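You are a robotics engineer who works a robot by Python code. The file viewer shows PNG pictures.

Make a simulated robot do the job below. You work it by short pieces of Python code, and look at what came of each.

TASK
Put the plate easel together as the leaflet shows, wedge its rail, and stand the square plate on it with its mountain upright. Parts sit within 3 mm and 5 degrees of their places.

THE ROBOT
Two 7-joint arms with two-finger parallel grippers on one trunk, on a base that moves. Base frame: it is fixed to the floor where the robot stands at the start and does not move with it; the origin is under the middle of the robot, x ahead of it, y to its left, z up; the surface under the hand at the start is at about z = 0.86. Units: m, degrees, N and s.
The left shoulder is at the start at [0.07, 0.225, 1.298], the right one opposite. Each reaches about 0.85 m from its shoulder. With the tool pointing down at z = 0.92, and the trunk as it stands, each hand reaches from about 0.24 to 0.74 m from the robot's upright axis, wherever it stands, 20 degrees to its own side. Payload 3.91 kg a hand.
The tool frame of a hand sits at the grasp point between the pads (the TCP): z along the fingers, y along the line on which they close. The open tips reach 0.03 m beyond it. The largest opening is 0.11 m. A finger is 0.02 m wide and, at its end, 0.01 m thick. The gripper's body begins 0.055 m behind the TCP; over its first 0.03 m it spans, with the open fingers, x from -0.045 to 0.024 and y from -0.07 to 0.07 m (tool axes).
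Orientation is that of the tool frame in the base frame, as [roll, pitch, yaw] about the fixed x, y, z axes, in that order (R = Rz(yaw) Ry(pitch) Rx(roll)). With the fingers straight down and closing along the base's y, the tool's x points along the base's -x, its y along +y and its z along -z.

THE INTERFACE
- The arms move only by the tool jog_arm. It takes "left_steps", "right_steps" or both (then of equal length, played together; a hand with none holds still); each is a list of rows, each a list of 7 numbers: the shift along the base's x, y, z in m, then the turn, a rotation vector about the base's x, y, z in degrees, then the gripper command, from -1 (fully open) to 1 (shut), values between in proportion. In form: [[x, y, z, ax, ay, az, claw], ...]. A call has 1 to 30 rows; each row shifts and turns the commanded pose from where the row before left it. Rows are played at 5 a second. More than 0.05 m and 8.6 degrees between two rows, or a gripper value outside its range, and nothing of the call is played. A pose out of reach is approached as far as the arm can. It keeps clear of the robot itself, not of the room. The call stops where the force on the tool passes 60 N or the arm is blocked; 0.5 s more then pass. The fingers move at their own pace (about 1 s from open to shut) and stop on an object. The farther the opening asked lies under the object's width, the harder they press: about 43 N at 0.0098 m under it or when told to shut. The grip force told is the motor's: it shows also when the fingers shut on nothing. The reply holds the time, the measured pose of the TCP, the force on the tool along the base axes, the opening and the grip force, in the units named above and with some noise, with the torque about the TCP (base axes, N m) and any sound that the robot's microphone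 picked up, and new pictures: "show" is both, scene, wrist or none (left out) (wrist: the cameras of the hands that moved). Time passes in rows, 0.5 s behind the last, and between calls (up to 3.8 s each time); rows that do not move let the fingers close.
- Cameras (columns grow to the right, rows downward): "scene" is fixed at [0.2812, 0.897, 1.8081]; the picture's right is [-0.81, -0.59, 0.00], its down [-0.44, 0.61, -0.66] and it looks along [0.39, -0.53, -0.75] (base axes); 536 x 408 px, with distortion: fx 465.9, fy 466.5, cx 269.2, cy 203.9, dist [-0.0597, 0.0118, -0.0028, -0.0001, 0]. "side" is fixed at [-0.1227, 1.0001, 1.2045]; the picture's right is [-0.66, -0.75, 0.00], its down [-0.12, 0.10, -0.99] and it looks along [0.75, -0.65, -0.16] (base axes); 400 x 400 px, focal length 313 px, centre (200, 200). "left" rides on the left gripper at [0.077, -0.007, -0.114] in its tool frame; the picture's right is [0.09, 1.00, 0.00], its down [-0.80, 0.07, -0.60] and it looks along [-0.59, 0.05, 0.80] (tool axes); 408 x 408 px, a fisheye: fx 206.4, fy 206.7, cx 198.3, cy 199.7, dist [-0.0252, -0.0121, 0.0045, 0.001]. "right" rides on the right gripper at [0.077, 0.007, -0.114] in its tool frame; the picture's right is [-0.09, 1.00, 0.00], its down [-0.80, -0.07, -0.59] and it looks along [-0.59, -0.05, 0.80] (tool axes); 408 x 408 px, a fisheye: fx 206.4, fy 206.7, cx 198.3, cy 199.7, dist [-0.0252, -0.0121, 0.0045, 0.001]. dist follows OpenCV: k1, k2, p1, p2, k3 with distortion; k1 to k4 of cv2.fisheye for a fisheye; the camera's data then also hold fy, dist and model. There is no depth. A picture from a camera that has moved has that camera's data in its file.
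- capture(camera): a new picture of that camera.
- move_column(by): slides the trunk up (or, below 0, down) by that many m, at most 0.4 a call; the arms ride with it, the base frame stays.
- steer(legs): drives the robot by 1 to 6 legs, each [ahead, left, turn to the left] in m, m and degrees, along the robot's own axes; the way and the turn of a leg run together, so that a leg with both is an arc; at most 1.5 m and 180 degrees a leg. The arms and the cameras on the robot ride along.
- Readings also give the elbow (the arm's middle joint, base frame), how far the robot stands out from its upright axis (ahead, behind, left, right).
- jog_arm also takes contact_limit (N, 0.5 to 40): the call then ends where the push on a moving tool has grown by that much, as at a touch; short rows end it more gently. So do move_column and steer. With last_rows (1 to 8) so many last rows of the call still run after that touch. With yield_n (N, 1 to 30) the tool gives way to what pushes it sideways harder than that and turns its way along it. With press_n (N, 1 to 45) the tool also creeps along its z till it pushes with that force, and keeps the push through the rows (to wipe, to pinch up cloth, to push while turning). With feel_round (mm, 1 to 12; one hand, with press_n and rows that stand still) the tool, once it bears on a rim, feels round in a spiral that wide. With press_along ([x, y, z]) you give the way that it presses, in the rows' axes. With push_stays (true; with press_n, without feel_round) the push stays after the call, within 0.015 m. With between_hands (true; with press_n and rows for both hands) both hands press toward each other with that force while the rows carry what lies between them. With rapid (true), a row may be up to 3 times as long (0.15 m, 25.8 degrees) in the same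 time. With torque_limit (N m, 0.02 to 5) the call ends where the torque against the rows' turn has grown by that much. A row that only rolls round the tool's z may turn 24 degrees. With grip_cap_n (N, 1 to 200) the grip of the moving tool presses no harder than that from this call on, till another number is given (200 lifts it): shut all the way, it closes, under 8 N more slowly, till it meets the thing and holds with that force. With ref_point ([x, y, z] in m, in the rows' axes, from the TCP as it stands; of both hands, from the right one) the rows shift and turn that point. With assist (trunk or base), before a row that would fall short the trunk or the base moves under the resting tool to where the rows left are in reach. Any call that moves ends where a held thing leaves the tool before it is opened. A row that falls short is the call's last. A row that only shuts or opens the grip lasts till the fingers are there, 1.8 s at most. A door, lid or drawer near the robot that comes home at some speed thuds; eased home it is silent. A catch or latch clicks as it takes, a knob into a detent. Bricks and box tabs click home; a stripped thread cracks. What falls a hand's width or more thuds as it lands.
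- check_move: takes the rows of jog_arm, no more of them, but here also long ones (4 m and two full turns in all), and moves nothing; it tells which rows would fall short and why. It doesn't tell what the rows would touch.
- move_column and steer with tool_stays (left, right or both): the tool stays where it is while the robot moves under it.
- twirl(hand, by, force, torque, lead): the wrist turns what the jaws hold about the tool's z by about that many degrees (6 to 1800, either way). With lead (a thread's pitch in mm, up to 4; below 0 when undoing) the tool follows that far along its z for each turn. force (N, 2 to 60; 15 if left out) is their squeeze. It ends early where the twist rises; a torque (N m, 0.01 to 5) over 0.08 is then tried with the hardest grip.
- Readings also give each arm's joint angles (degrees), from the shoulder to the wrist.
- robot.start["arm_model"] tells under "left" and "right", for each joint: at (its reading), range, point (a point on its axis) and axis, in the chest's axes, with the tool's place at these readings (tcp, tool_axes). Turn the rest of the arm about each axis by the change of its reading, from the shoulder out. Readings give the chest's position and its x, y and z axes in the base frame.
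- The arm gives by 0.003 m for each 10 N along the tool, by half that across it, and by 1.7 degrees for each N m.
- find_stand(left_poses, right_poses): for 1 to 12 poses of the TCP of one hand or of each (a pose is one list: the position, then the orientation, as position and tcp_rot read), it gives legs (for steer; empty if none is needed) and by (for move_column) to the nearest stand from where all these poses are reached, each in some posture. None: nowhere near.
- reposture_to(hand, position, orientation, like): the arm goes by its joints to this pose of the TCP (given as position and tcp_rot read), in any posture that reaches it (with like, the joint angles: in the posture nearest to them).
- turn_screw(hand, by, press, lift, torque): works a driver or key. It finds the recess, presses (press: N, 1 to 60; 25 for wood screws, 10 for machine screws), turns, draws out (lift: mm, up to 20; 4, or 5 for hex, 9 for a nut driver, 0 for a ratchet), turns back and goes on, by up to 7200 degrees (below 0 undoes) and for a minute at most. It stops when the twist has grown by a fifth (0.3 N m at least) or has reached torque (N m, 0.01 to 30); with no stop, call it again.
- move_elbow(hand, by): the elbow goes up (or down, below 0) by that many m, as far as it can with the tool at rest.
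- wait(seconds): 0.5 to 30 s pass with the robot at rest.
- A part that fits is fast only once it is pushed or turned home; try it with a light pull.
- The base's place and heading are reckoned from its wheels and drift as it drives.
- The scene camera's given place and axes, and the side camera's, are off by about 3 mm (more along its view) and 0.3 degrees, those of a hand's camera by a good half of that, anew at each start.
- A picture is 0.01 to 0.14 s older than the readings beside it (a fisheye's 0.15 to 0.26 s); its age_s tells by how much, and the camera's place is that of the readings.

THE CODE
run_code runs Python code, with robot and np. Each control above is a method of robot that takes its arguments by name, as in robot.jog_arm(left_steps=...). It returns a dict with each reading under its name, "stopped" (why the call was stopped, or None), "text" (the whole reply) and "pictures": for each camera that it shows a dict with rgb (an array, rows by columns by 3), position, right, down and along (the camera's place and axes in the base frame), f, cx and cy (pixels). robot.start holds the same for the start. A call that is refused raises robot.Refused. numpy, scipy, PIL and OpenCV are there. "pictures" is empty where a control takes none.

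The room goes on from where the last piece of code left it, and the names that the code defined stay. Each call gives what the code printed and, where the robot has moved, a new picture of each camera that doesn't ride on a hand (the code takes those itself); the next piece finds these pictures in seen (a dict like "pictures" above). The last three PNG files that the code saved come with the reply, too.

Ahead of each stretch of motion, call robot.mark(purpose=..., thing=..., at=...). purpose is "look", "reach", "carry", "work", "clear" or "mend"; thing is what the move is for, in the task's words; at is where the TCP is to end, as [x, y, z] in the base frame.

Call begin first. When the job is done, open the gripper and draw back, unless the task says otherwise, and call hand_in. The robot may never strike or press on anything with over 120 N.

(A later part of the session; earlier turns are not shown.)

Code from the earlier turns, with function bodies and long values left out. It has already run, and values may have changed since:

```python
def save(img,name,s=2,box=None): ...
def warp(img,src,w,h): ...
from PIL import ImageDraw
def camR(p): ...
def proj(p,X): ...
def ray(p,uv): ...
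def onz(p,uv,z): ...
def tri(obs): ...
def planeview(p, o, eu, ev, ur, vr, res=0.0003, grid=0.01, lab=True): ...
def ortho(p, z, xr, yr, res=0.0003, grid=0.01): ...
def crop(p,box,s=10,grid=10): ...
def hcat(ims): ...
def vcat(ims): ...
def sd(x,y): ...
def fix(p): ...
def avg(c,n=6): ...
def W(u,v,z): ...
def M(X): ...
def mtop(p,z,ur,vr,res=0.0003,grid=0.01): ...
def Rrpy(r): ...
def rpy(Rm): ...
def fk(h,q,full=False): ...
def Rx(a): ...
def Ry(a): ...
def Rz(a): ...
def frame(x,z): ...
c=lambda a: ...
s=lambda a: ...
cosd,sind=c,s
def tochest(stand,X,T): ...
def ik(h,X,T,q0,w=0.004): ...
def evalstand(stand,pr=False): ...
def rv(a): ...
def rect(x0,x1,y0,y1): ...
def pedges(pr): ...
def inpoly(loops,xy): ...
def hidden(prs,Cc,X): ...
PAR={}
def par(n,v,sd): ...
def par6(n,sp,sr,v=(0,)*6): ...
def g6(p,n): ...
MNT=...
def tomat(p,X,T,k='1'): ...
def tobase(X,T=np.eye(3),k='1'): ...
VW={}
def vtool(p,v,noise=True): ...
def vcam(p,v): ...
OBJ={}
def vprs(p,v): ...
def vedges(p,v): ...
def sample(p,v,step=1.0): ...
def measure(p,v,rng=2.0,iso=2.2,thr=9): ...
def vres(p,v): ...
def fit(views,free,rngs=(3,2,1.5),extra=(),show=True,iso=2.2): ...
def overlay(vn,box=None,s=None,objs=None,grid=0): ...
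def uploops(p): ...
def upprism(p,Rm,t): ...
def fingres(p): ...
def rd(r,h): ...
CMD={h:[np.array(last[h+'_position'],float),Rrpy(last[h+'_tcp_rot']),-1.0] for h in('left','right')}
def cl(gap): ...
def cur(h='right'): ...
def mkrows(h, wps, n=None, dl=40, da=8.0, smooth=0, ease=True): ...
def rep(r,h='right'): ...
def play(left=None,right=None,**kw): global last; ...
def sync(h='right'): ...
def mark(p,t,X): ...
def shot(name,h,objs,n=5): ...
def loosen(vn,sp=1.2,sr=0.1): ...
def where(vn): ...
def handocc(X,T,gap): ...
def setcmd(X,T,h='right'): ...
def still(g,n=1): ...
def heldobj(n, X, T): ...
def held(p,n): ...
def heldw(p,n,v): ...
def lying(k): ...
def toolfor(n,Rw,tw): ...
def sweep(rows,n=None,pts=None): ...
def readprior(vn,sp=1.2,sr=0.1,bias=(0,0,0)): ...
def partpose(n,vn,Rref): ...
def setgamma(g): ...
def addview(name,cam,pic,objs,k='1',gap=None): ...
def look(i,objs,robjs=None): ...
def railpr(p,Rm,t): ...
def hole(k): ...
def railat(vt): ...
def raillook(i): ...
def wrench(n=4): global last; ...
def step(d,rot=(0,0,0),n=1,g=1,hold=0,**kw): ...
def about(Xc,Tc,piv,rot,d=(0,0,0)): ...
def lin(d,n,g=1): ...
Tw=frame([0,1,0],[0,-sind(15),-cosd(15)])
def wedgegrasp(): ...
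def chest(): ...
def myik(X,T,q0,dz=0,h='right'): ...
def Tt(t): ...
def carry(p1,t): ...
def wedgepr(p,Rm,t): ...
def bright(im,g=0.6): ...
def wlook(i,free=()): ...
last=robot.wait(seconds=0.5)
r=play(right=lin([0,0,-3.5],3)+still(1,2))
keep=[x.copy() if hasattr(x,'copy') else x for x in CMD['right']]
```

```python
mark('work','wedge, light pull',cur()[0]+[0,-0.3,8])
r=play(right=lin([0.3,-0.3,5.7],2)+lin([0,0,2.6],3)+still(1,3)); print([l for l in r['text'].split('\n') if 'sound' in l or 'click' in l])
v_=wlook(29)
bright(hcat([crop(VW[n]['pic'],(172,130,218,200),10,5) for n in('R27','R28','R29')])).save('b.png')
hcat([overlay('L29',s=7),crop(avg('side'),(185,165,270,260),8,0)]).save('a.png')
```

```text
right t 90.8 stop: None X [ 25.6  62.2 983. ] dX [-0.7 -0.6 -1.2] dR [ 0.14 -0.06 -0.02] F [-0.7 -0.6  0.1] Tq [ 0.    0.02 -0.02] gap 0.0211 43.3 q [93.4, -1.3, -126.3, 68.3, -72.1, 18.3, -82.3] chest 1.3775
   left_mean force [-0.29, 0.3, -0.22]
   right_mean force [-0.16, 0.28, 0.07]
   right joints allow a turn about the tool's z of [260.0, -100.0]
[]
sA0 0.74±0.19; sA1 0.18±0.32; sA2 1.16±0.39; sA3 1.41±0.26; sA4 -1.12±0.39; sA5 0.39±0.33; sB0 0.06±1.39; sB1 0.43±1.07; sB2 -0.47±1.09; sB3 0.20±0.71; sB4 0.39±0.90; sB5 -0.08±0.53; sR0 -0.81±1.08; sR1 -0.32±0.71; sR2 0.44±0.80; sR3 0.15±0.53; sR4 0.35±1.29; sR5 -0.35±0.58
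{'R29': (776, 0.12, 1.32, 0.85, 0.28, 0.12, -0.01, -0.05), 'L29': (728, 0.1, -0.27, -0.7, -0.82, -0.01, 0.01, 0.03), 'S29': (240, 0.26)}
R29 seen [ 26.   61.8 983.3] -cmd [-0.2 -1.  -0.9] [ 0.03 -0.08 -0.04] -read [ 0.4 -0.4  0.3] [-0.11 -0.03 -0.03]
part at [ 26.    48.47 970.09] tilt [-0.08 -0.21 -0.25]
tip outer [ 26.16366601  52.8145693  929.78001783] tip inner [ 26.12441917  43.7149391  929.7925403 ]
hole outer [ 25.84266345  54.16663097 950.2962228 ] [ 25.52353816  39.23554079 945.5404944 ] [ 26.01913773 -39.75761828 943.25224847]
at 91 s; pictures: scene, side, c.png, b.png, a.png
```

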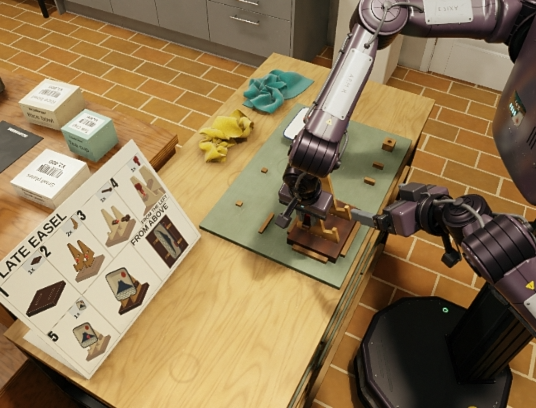

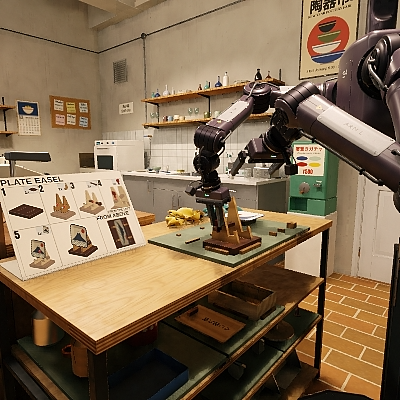

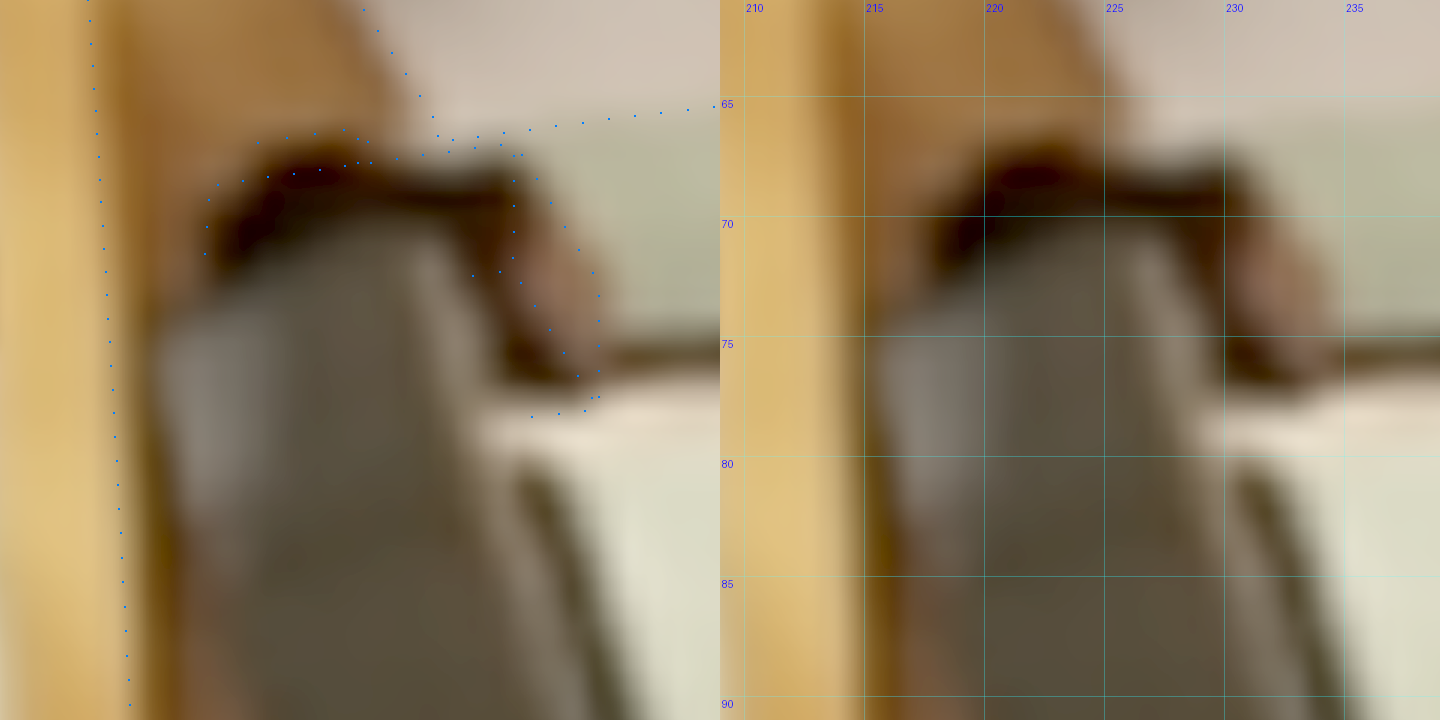

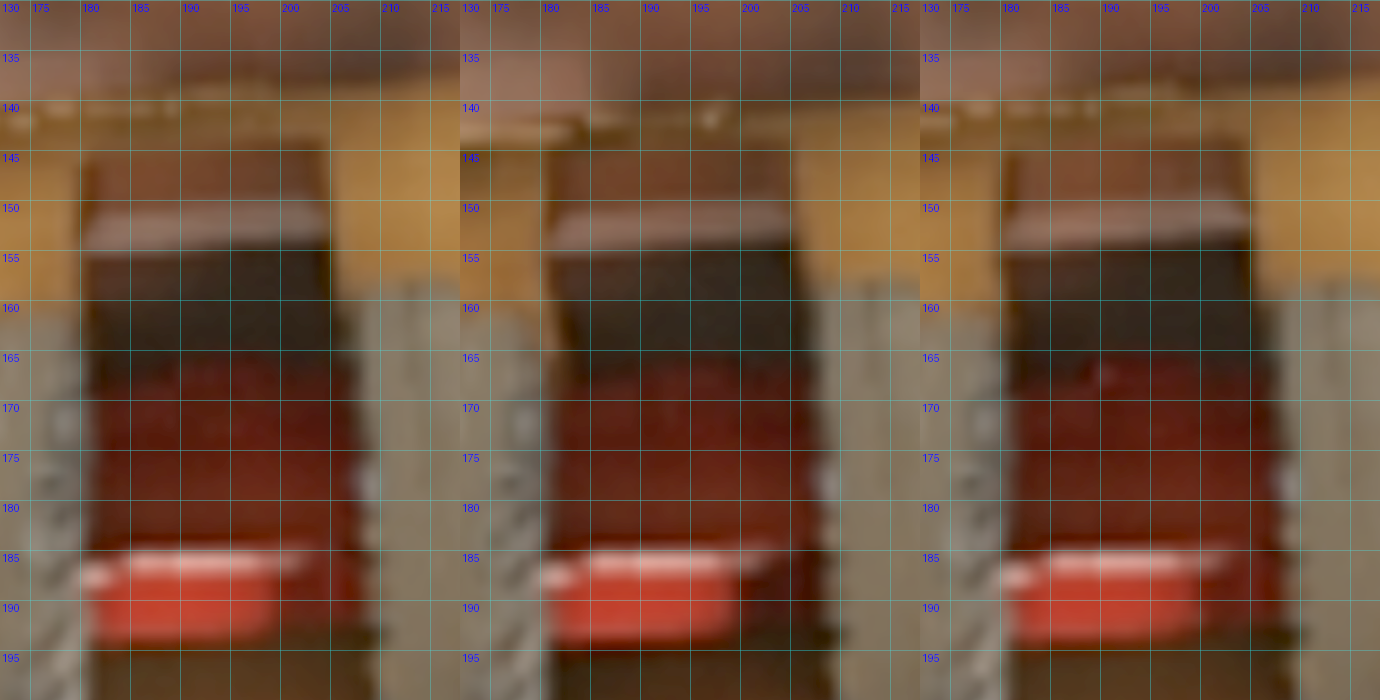

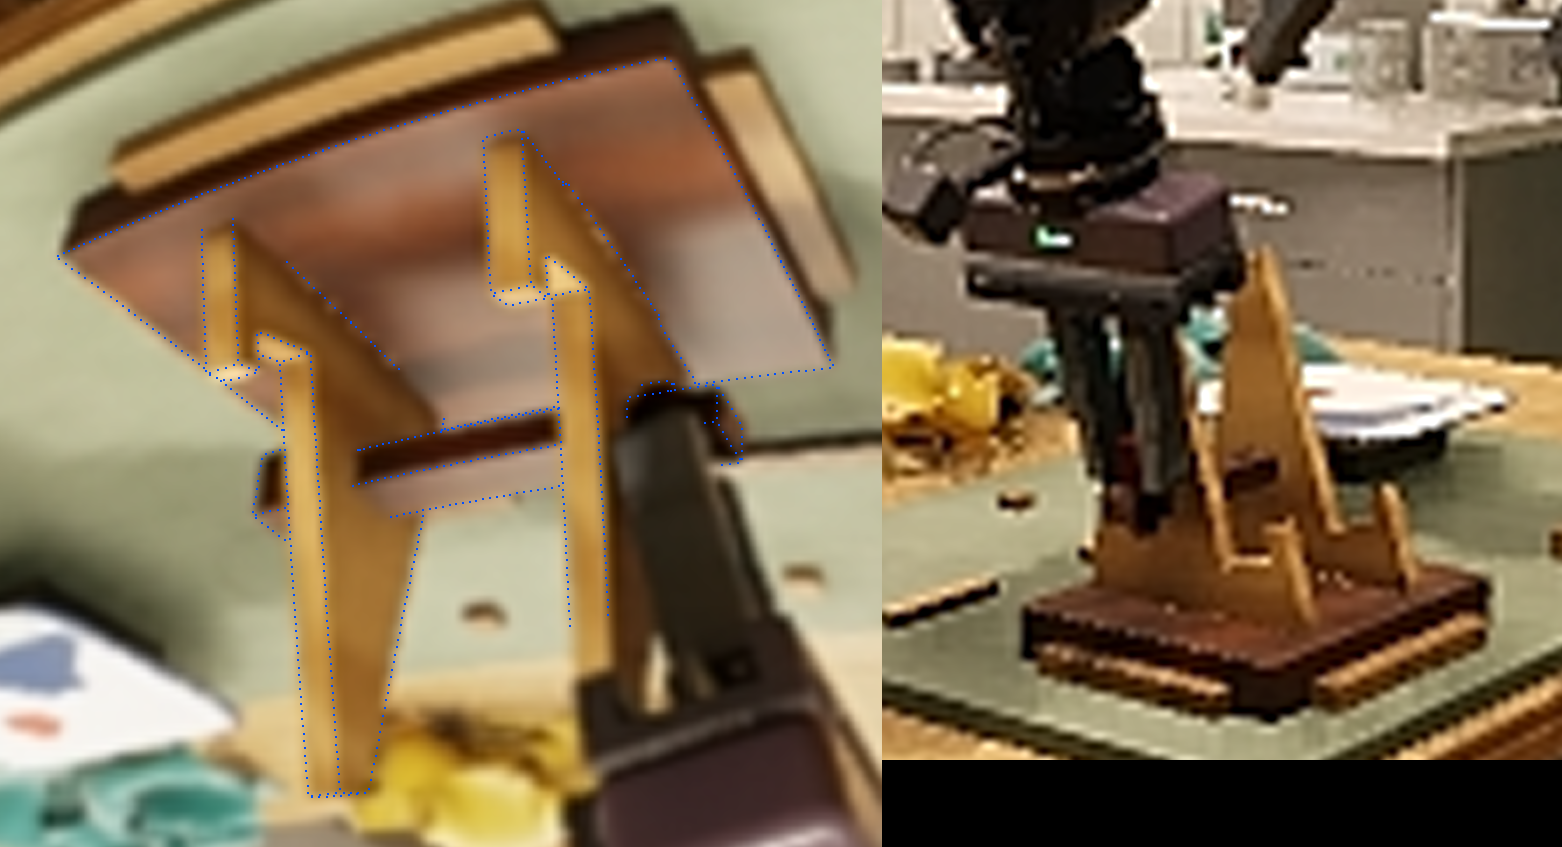

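```python
mark('work','wedge, pressed home',cur()[0]+[0,0.5,-2.5])
r=play(right=lin([0,0,-2.6],2)+lin([1.0,-3.0,-11],6)+still(1,3)); print([l for l in r['text'].split('\n') if 'sound' in l or 'click' in l])
keep=[x.copy() if hasattr(x,'copy') else x for x in CMD['right']]; sync()
v_=wlook(30); CMD['right']=keep
bright(hcat([crop(VW[n]['pic'],(172,130,218,200),10,5) for n in('R28','R29','R30')])).save('b.png')
hcat([overlay('L30',s=7),crop(avg('side'),(185,165,270,260),8,0)]).save('a.png')
```

```text
right t 93.1 stop: None X [ 24.2  62.1 981.8] dX [-3.   2.3 11.2] dR [-0.16 -0.15  0.01] F [-0.3  3.5 27.5] Tq [-0.31  0.11 -0.02] gap 0.0211 43.1 q [92.8, -2.0, -126.7, 66.7, -72.2, 18.7, -83.0] chest 1.3766
   left_mean force [0.51, 0.27, 0.32]
   right_mean force [-1.48, 3.62, 27.23]
   right joints allow a turn about the tool's z of [260.0, -100.0]
[]
sA0 0.49±0.16; sA1 0.04±0.36; sA2 0.55±0.39; sA3 0.53±0.29; sA4 -0.19±0.37; sA5 -0.06±0.36; sB0 0.25±1.27; sB1 0.25±0.91; sB2 0.67±1.02; sB3 -1.18±0.53; sB4 -0.36±0.80; sB5 -0.25±0.50; sR0 -0.20±1.23; sR1 0.12±0.74; sR2 1.82±0.90; sR3 -1.45±0.64; sR4 0.12±1.30; sR5 -0.10±0.66
{'R30': (773, 0.11, 0.82, 1.33, 0.61, 0.03, -0.08, -0.06), 'L30': (718, 0.1, -0.12, -1.31, -1.25, 0.01, 0.02, -0.02), 'S30': (239, 0.2)}
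R30 seen [ 25.6  62.7 981.6] -cmd [ 1.4  0.6 -0.2] [-0.01  0.01 -0.09] -read [ 1.4  0.6 -0.2] [-0.01  0.01 -0.09]
part at [ 25.62  49.3  968.48] tilt [-0.29 -0.27 -0.28]
tip outer [ 25.82986369  53.49709057 928.1540306 ] tip inner [ 25.78482067  44.39759247 928.19955536]
hole outer [ 25.98056904  54.73491454 948.90313283] [ 25.99375736  39.59434393 944.53739214] [ 25.62222137 -38.94672134 944.72076657]
at 93 s; pictures: scene, side, c.png, b.png, a.png
```

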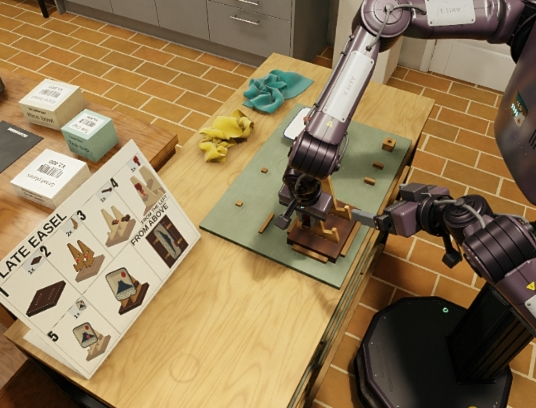

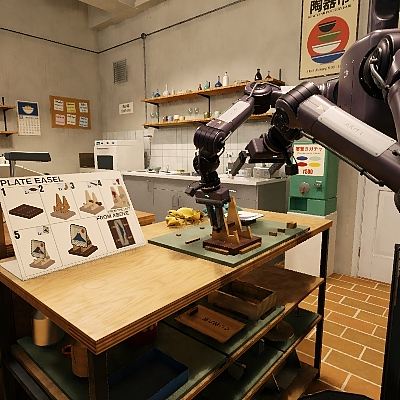

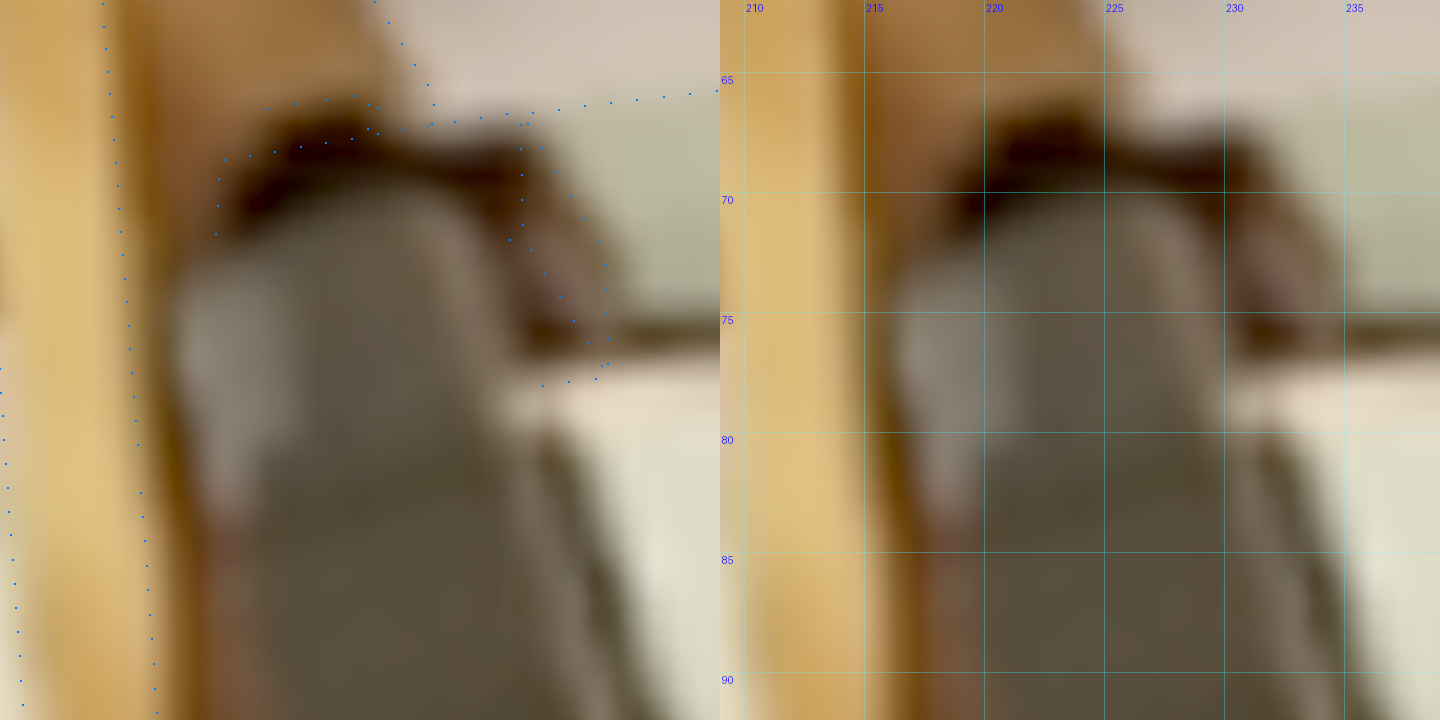

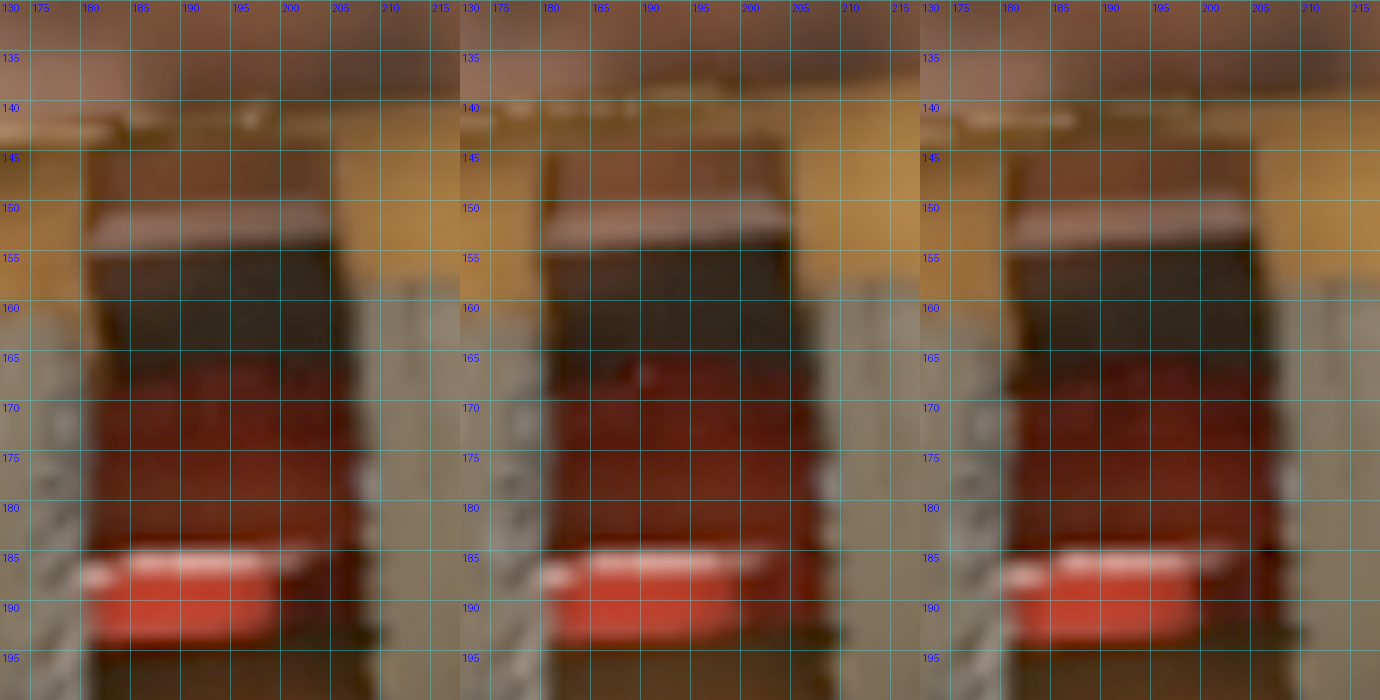

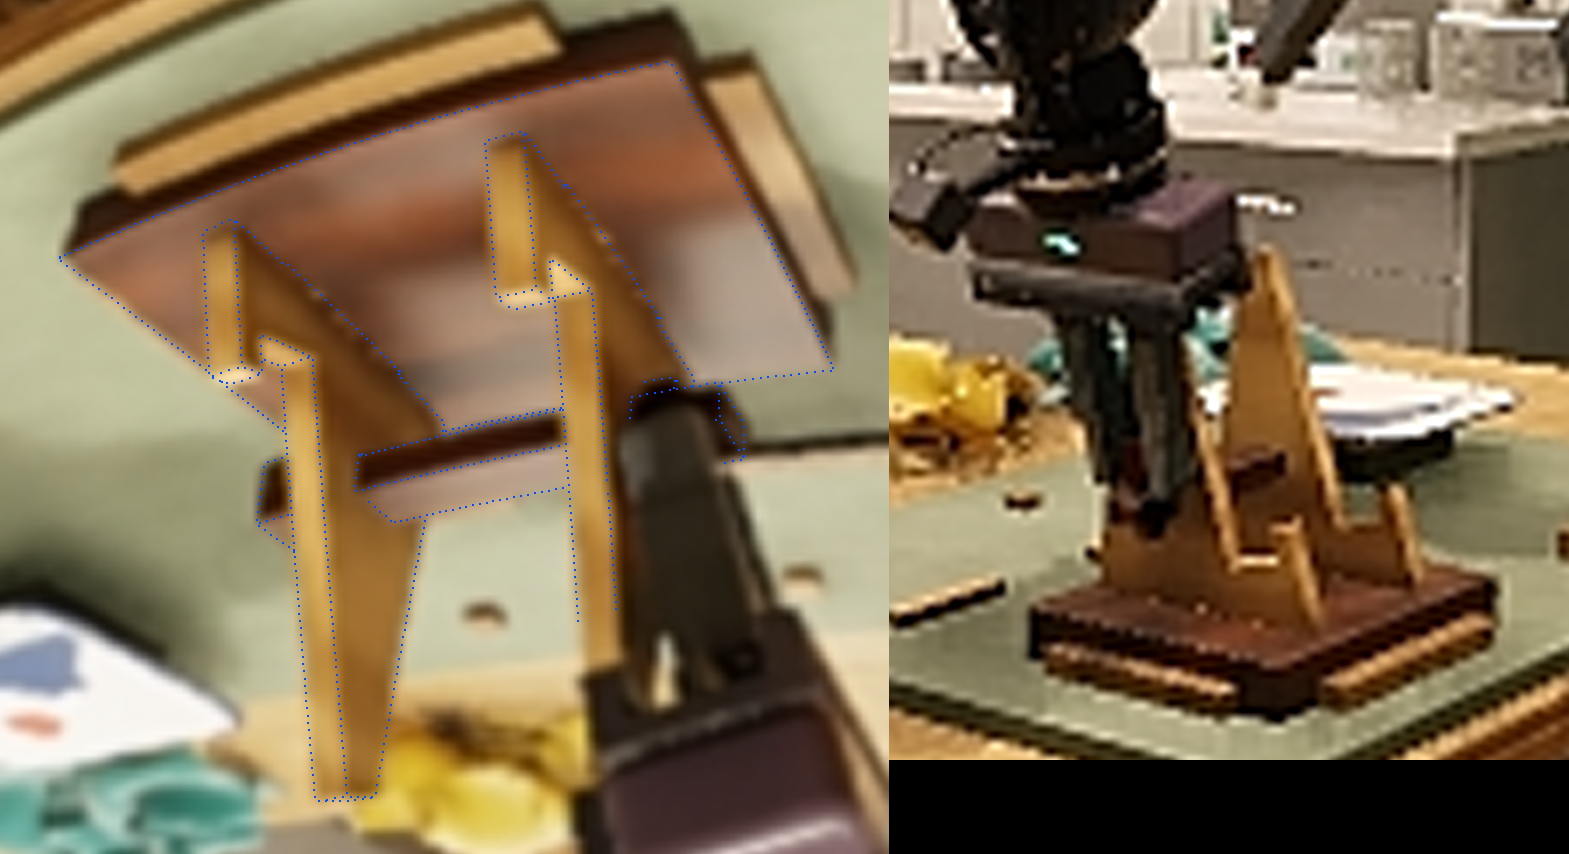

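```python
def rsq(a,r,n=5):
    return np.array([[sx*(a-r)+r*cosd(t),sy*(a-r)+r*sind(t)] for k,(sx,sy) in enumerate([(1,1),(-1,1),(-1,-1),(1,-1)]) for t in np.linspace(90*k,90*k+90,n)])
names=['R1','R7','R11','R13','R20','R21','R22','L2','L20','S0','R0']
ims=[]
for vn in ['R1','R7','R11','R22','S0','R0']:
    cm=vcam(PAR,VW[vn]); im=planeview(cm,[0,0,910],[0,1,0],[1,0,0],(-215,-405),(260,70),0.38,0); d=ImageDraw.Draw(im)
    for g in range(80,260,20): d.line([(0,(260-g)/.38),(6,(260-g)/.38)],fill='blue'); d.text((8,(260-g)/.38-5),str(g),fill='blue')
    for g in range(220,405,20): d.line([((g-215)/.38,0),((g-215)/.38,6)],fill='blue'); d.text(((g-215)/.38-8,8),str(g),fill='blue')
    ims.append(im)
vcat([hcat(ims[:3]),hcat(ims[3:])]).save('a.png')
bright(vcat([hcat([crop(VW['R7']['pic'],(305,105,408,255),5,0),crop(VW['R11']['pic'],(305,90,408,255),5,0),crop(VW['R21']['pic'],(305,20,408,190),5,0)]),hcat([crop(VW['L2']['pic'],(92,110,168,150),12,0).rotate(180)])]),0.7).save('b.png')
```

```text
at 93 s; pictures: a.png, b.png
```

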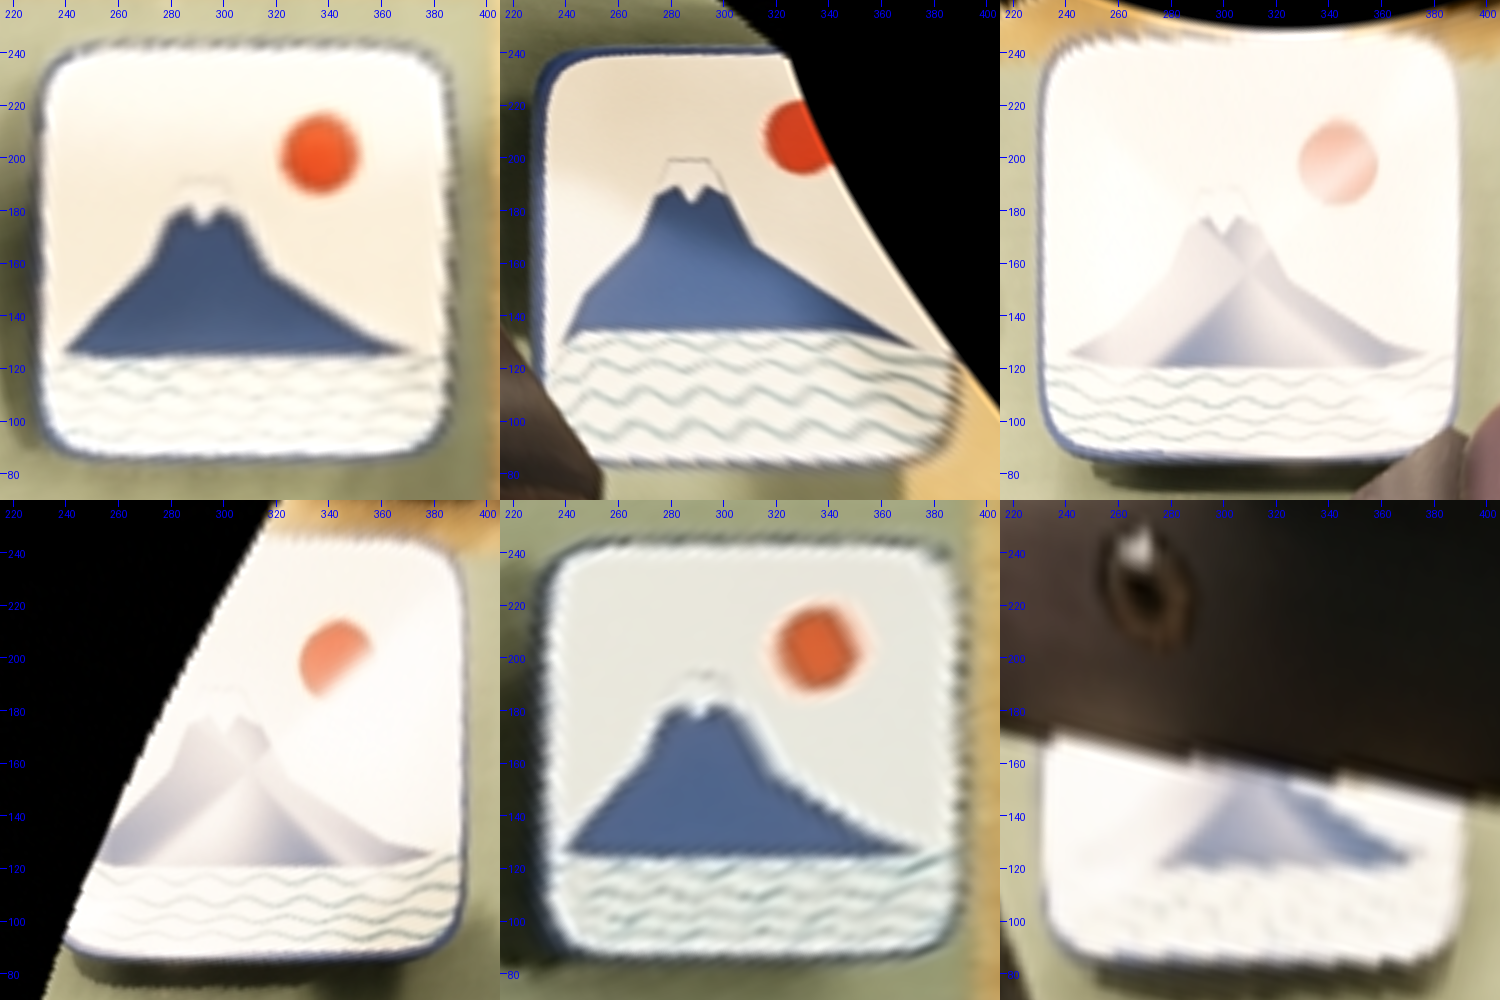

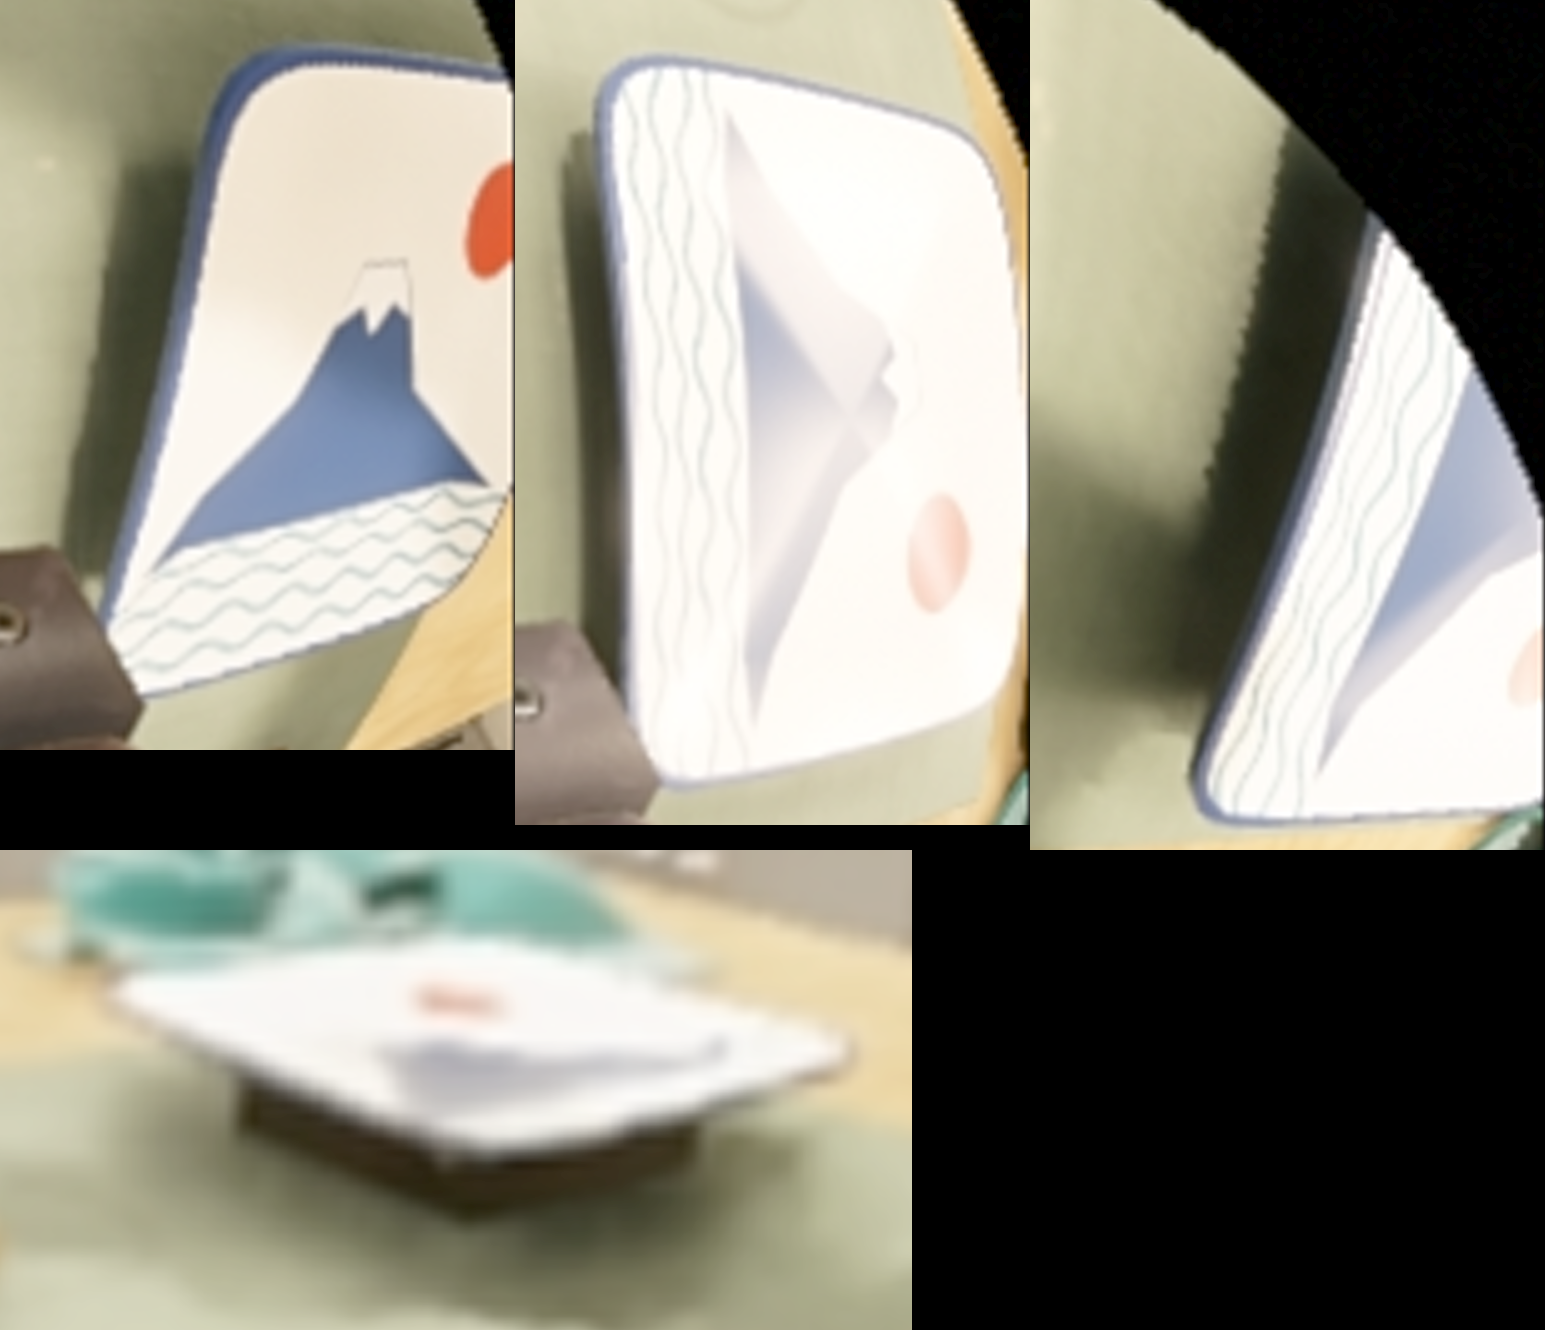

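```python
for n,v0,e in [('pa',80,1),('pr',20,4),('pt',4,1),('lp0',164.5,3),('lp1',-310,3),('lp2',910.5,2),('lp3',0,1.5)]: par(n,v0,e)
def platepr(p,Rm,t): return [([rsq(p['pa'],p['pr'])],-p['pt'],0,Rm,t)]
OBJ['lyP']=lambda p,v:platepr(p,Rz(p['lp3']),np.array([p['lp0'],p['lp1'],p['lp2']]))
pv=['R1','R7','R11','S0','R21']
for vn in pv: VW[vn]['objs']=VW[vn]['objs']+['lyP']
fit(pv,['lp*','pa','pr','pt'],rngs=(2,1.5,1.2))
hcat([overlay('R7',(305,105,408,255),5),overlay('R11',(305,90,408,255),5),overlay('R21',(305,20,408,190),5)]).save('b.png')
# finger / body outline in the tool frame
he=g6(PAR,'heright'); m,Rm=MNT['right']; q=dict(VW['R11']['pic']); q['position']=m+he[:3]; q['right'],q['down'],q['along']=(rv(he[3:])@Rm.T).T
im=planeview(q,[9.6,0,0],[0,1,0],[0,0,1],(-80,80),(40,-60),0.125,0); d=ImageDraw.Draw(im,'RGBA')
for g in range(-80,80,10): d.line([((g+80)*8,0),((g+80)*8,800)],fill=(0,255,255,80)); d.text(((g+80)*8+2,2),str(g),fill='blue')
for g in range(-60,40,10): d.line([(0,(40-g)*8),(1280,(40-g)*8)],fill=(0,255,255,80)); d.text((2,(40-g)*8),str(g),fill='blue')
im.save('a.png')
print('body corners',[onz(q,uv,-55).round(1) for uv in[(70,229.5),(317,214.5)]])
cm=vcam(PAR,VW['S0']); print('teal',[onz(cm,uv,866).round() for uv in[(313,81),(300,95),(274,113),(283,99)]])
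cm=vcam(PAR,VW['L2']); print('block',[onz(cm,(168-x/12,150-y/12),875).round() for x,y in[(470,370),(240,275),(700,320)]])
print('table z',tri([(vcam(PAR,VW['R2']),(79.5,110)),(vcam(PAR,VW['S0']),(201.3,236.7)),(vcam(PAR,VW['L2']),(291.5,120.5))]))
Tp=frame([1,0,0],[0,cosd(22),-sind(22)])
XgP=np.array([PAR['lp0'],PAR['lp1']-80+10.5,PAR['lp2']-2-3.2])-Tp[:,2]*17
print(XgP)
Tf=Ry(-72)@Tp
pl=mkrows('right',[([26,72,1015],Tw,0),([105,72,1030],Tw,0),(XgP+[0,-35,45],Tp,0),(XgP-33*Tp[:,2],Tp,0),(XgP,Tp,0),(XgP+[0,0,60],Tp,0),([-30,-87,1050],Tf,0),([0,-87,1000],Tf,0),([-20,-140,1007],Tf,0)],n=30)
print(robot.check_move(right_steps=pl)['text'])
```

```text
pa 77.88±0.10; pr 16.88±1.21; pt 3.94±0.39; lp0 164.42±0.18; lp1 -309.57±0.12; lp2 910.55±0.11; lp3 -0.18±0.14
{'R1': (1104, 0.2), 'R7': (342, 0.2), 'R11': (679, 0.1), 'S0': (714, 0.1), 'R21': (319, 0.2)}
body corners [array([ 20.8, -56.8, -55. ]), array([ 20.6,  56.2, -55. ])]
teal [array([ 296., -584.,  866.]), array([ 301., -489.,  866.]), array([ 333., -363.,  866.]), array([ 341., -443.,  866.])]
block [array([ 126., -273.,  875.]), array([ 213., -272.,  875.]), array([ 119., -357.,  875.])]
table z (array([267.67131635, 160.00822562, 863.35237001]), [array([0. , 0.2]), array([-0. , -0.5]), array([ 0.3, -0.3])])
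[ 164.4248524  -394.8301229   911.71657458]
every row is in reach
at 93 s; pictures: scene, side, b.png, a.png
```

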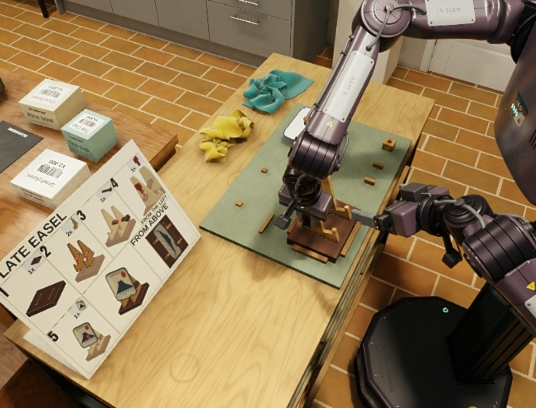

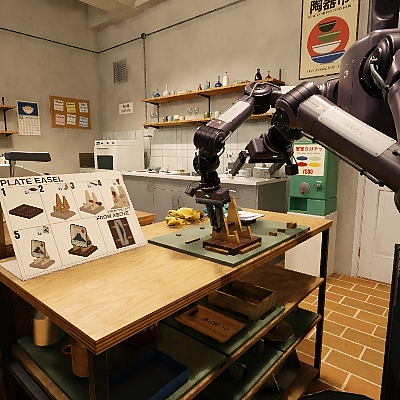

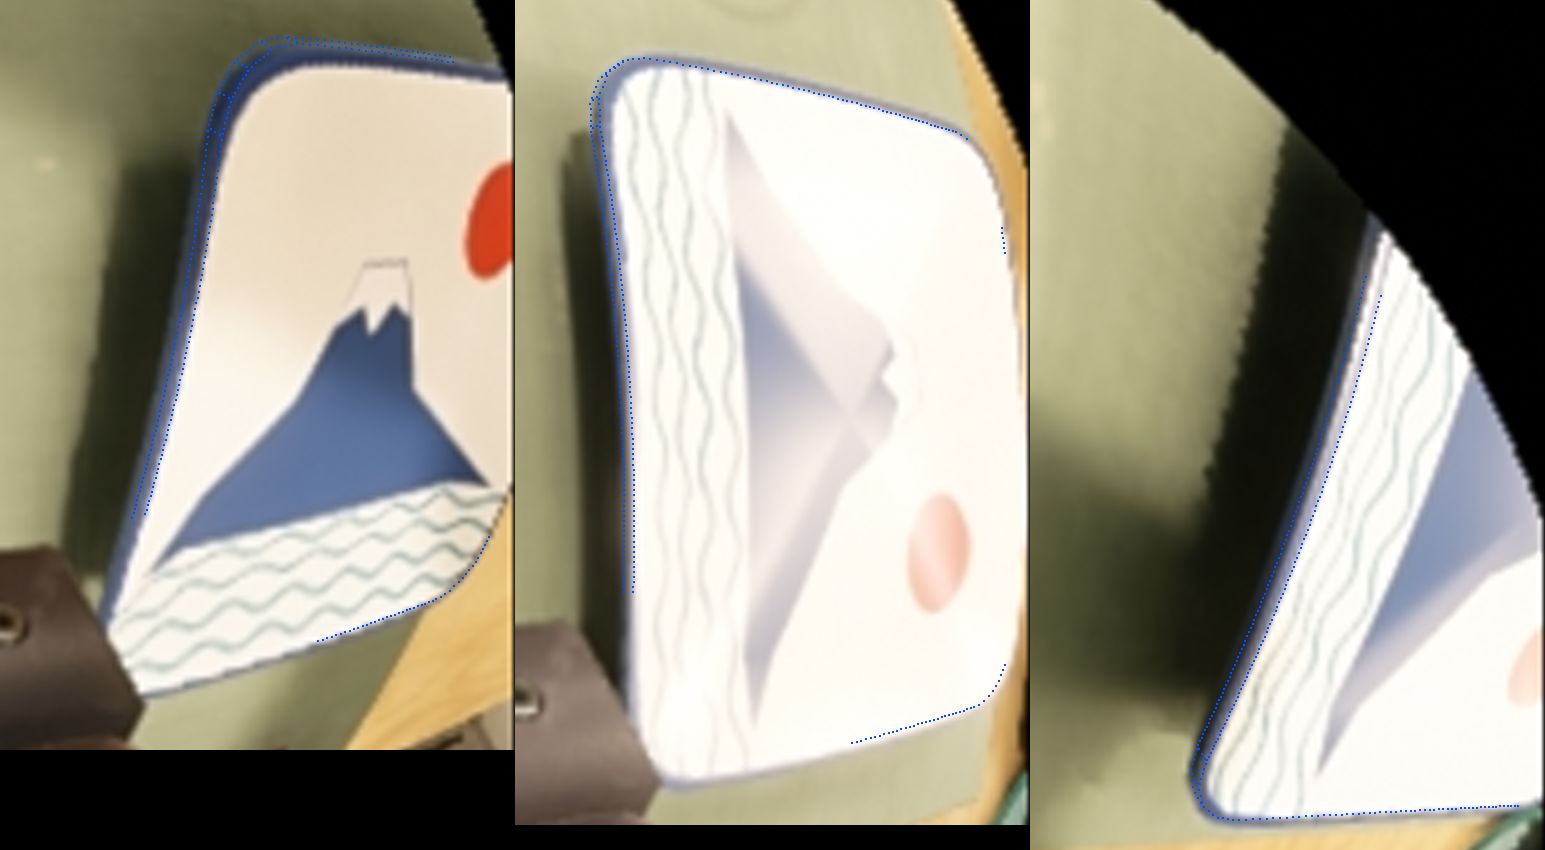

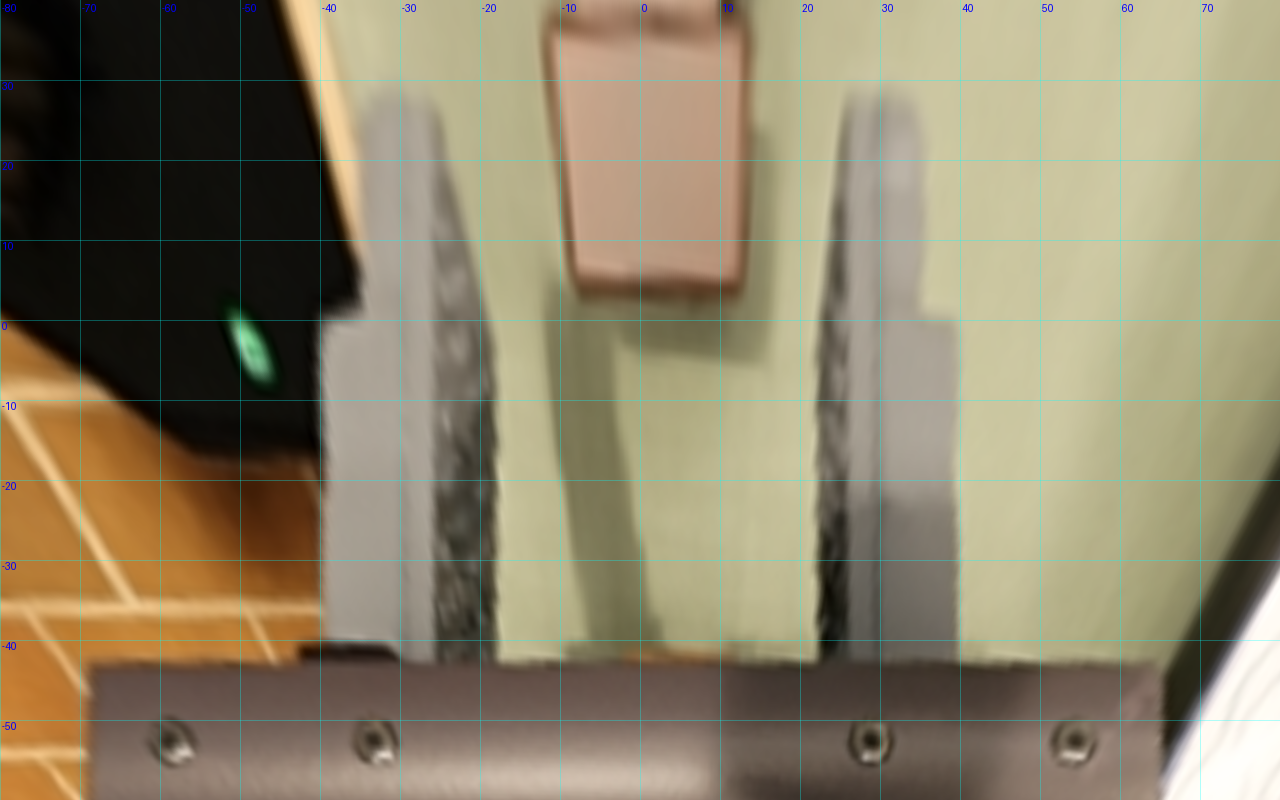

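```python
Xc,Tc=cur(); print(Xc)
mark('clear','wedge',[26,72,1015])
r=play(right=mkrows('right',[([26.2,63.0,981.3],Tc,1)],n=3)+still(cl(33),1))
Tp=frame([1,0,0],[0,cosd(20),-sind(20)])
XgP=np.array([PAR['lp0'],PAR['lp1']-80+10.5,PAR['lp2']-2-3.0])-Tp[:,2]*17
Xpre=XgP-38*Tp[:,2]
rr=mkrows('right',[([26,72,1015],Tc,cl(33)),([110,72,1030],Tw,cl(30)),(XgP+[0,-42,60],Tp,cl(24)),(Xpre,Tp,cl(24))],smooth=1.2)
TIPS=np.array([[x,y,30.] for x in(-10,10) for y in(-27,27)])
sweep(rr,'g0',TIPS); ck=robot.check_move(right_steps=rr)['text']; print(ck); assert 'every row' in ck
mark('reach','plate',XgP)
r=play(right=rr+still(cl(24),2))
par6('sW',2,3); OBJ['stW']=lambda p,v:wedgepr(p,rv(g6(p,'sW')[3:]),np.array([26,49.5,p['zb']+69.2])+g6(p,'sW')[:3])
EAS=['base','stA','stB','stR','stW']
v_=look(31,EAS+['lyP'])
for k in 'ABR':
    for j in range(6): PAR['s%s%d'%(k,j)]=0
fit(v_,['nL31*','nR31*'],rngs=(3,2),extra=[readprior('R31')],show=False)
fit(v_,['nL31*','nR31*','sA*','sB*','sR*','sW*'],rngs=(2,1.5,1.2),extra=[readprior('R31')]); where('R31')
overlay('R31',(0,0,408,260),3).save('a.png')
hcat([overlay('L31',(125,10,255,130),7),overlay('S31',(280,160,370,265),7)]).save('b.png')
```

```text
[ 27.25447922  59.81831939 970.60767019]
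right t 94.4 stop: None X [ 25.   61.5 981.3] dX [-1.2 -1.5  0. ] dR [-0.06  0.13 -0.07] F [-0.1  0.3 -0.5] Tq [0.01 0.03 0.  ] gap 0.0328 0.1 q [93.1, -1.5, -126.3, 67.9, -72.2, 18.4, -82.4] chest 1.3769
   right joints allow a turn about the tool's z of [260.0, -100.0]
[ 27.  68. 999.] low [ -0.  70. 968.] body [ -43.  106. 1046.]
[  49.   72. 1019.] low [ 22.  74. 988.] body [ -21.  110. 1066.]
[  88.   72. 1026.] low [ 61.  74. 994.] body [  18.  109. 1073.]
[ 111.   56. 1028.] low [137.  58. 996.] body [ 184.   89. 1075.]
[ 115.   22. 1024.] low [140.  24. 991.] body [ 193.   44. 1069.]
[ 119.  -12. 1020.] low [142. -10. 986.] body [ 201.   -2. 1062.]
[ 123.  -47. 1016.] low [144. -44. 981.] body [ 207.  -48. 1054.]
[ 126.  -81. 1012.] low [138. -96. 975.] body [ 183. -157. 1043.]
[ 130. -116. 1008.] low [ 138. -129.  970.] body [ 180. -199. 1030.]
[ 134. -150. 1004.] low [ 139. -161.  965.] body [ 176. -240. 1017.]
[ 137. -185. 1000.] low [ 139. -193.  960.] body [ 171. -279. 1004.]
[ 141. -220.  996.] low [ 140. -224.  955.] body [ 165. -316.  991.]
[ 145. -254.  992.] low [ 141. -256.  951.] body [ 158. -352.  978.]
[ 149. -289.  988.] low [ 143. -286.  947.] body [ 151. -386.  966.]
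[ 152. -323.  984.] low [ 145. -317.  944.] body [ 143. -418.  955.]
[ 156. -358.  980.] low [ 147. -348.  941.] body [ 136. -449.  944.]
[ 160. -392.  977.] low [ 150. -378.  939.] body [ 128. -477.  935.]
[ 163. -425.  971.] low [ 153. -407.  935.] body [ 122. -503.  925.]
[ 164. -433.  944.] low [ 154. -414.  908.] body [ 119. -509.  897.]
[ 164. -431.  924.] low [ 154. -412.  889.] body [ 119. -506.  877.]
every row is in reach
right t 99.3 stop: None X [ 162.9 -432.1  922.1] dX [-1.5 -1.4 -2.3] dR [ 0.3  -0.1  -0.24] F [-0.6  0.4  0. ] Tq [ 0.02 -0.02  0.  ] gap 0.0239 0.1 q [28.0, 53.8, -76.2, 11.1, -7.9, 100.1, -55.7] chest 1.3771
   left_mean force [-0.05, -0.35, 0.12]
   right_mean force [0.05, -0.3, 0.06]
   right joints allow a turn about the tool's z of [200.0, -110.0]
sA0 0.44±0.55; sA1 -0.22±0.53; sA2 -0.64±0.71; sA3 0.28±0.41; sA4 0.26±0.41; sA5 -0.03±0.45; sB0 0.61±1.02; sB1 -0.39±0.84; sB2 -0.91±0.80; sB3 0.15±0.54; sB4 0.30±0.62; sB5 -0.18±0.47; sR0 0.45±1.17; sR1 -0.82±1.30; sR2 -0.89±0.90; sR3 -0.15±1.11; sR4 0.80±1.19; sR5 -0.50±1.54; sW0 0.00±1.61; sW1 -0.14±0.81; sW2 -0.00±1.26; sW3 -0.38±2.69; sW4 0.44±2.87; sW5 -0.17±2.21
{'R31': (335, 0.21, 1.16, 1.85, 0.67, -0.04, -0.1, 0.02), 'L31': (910, 0.1, -0.93, -1.38, -0.54, 0.01, 0.06, -0.0), 'S31': (448, 0.2)}
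R31 seen [ 164.5 -433.4  921.2] -cmd [ 0.1 -2.7 -3.1] [ 0.15 -0.1  -0.17] -read [ 1.6 -1.3 -0.9] [-0.15  0.    0.07]
at 99 s; pictures: scene, side, a.png, b.png
```

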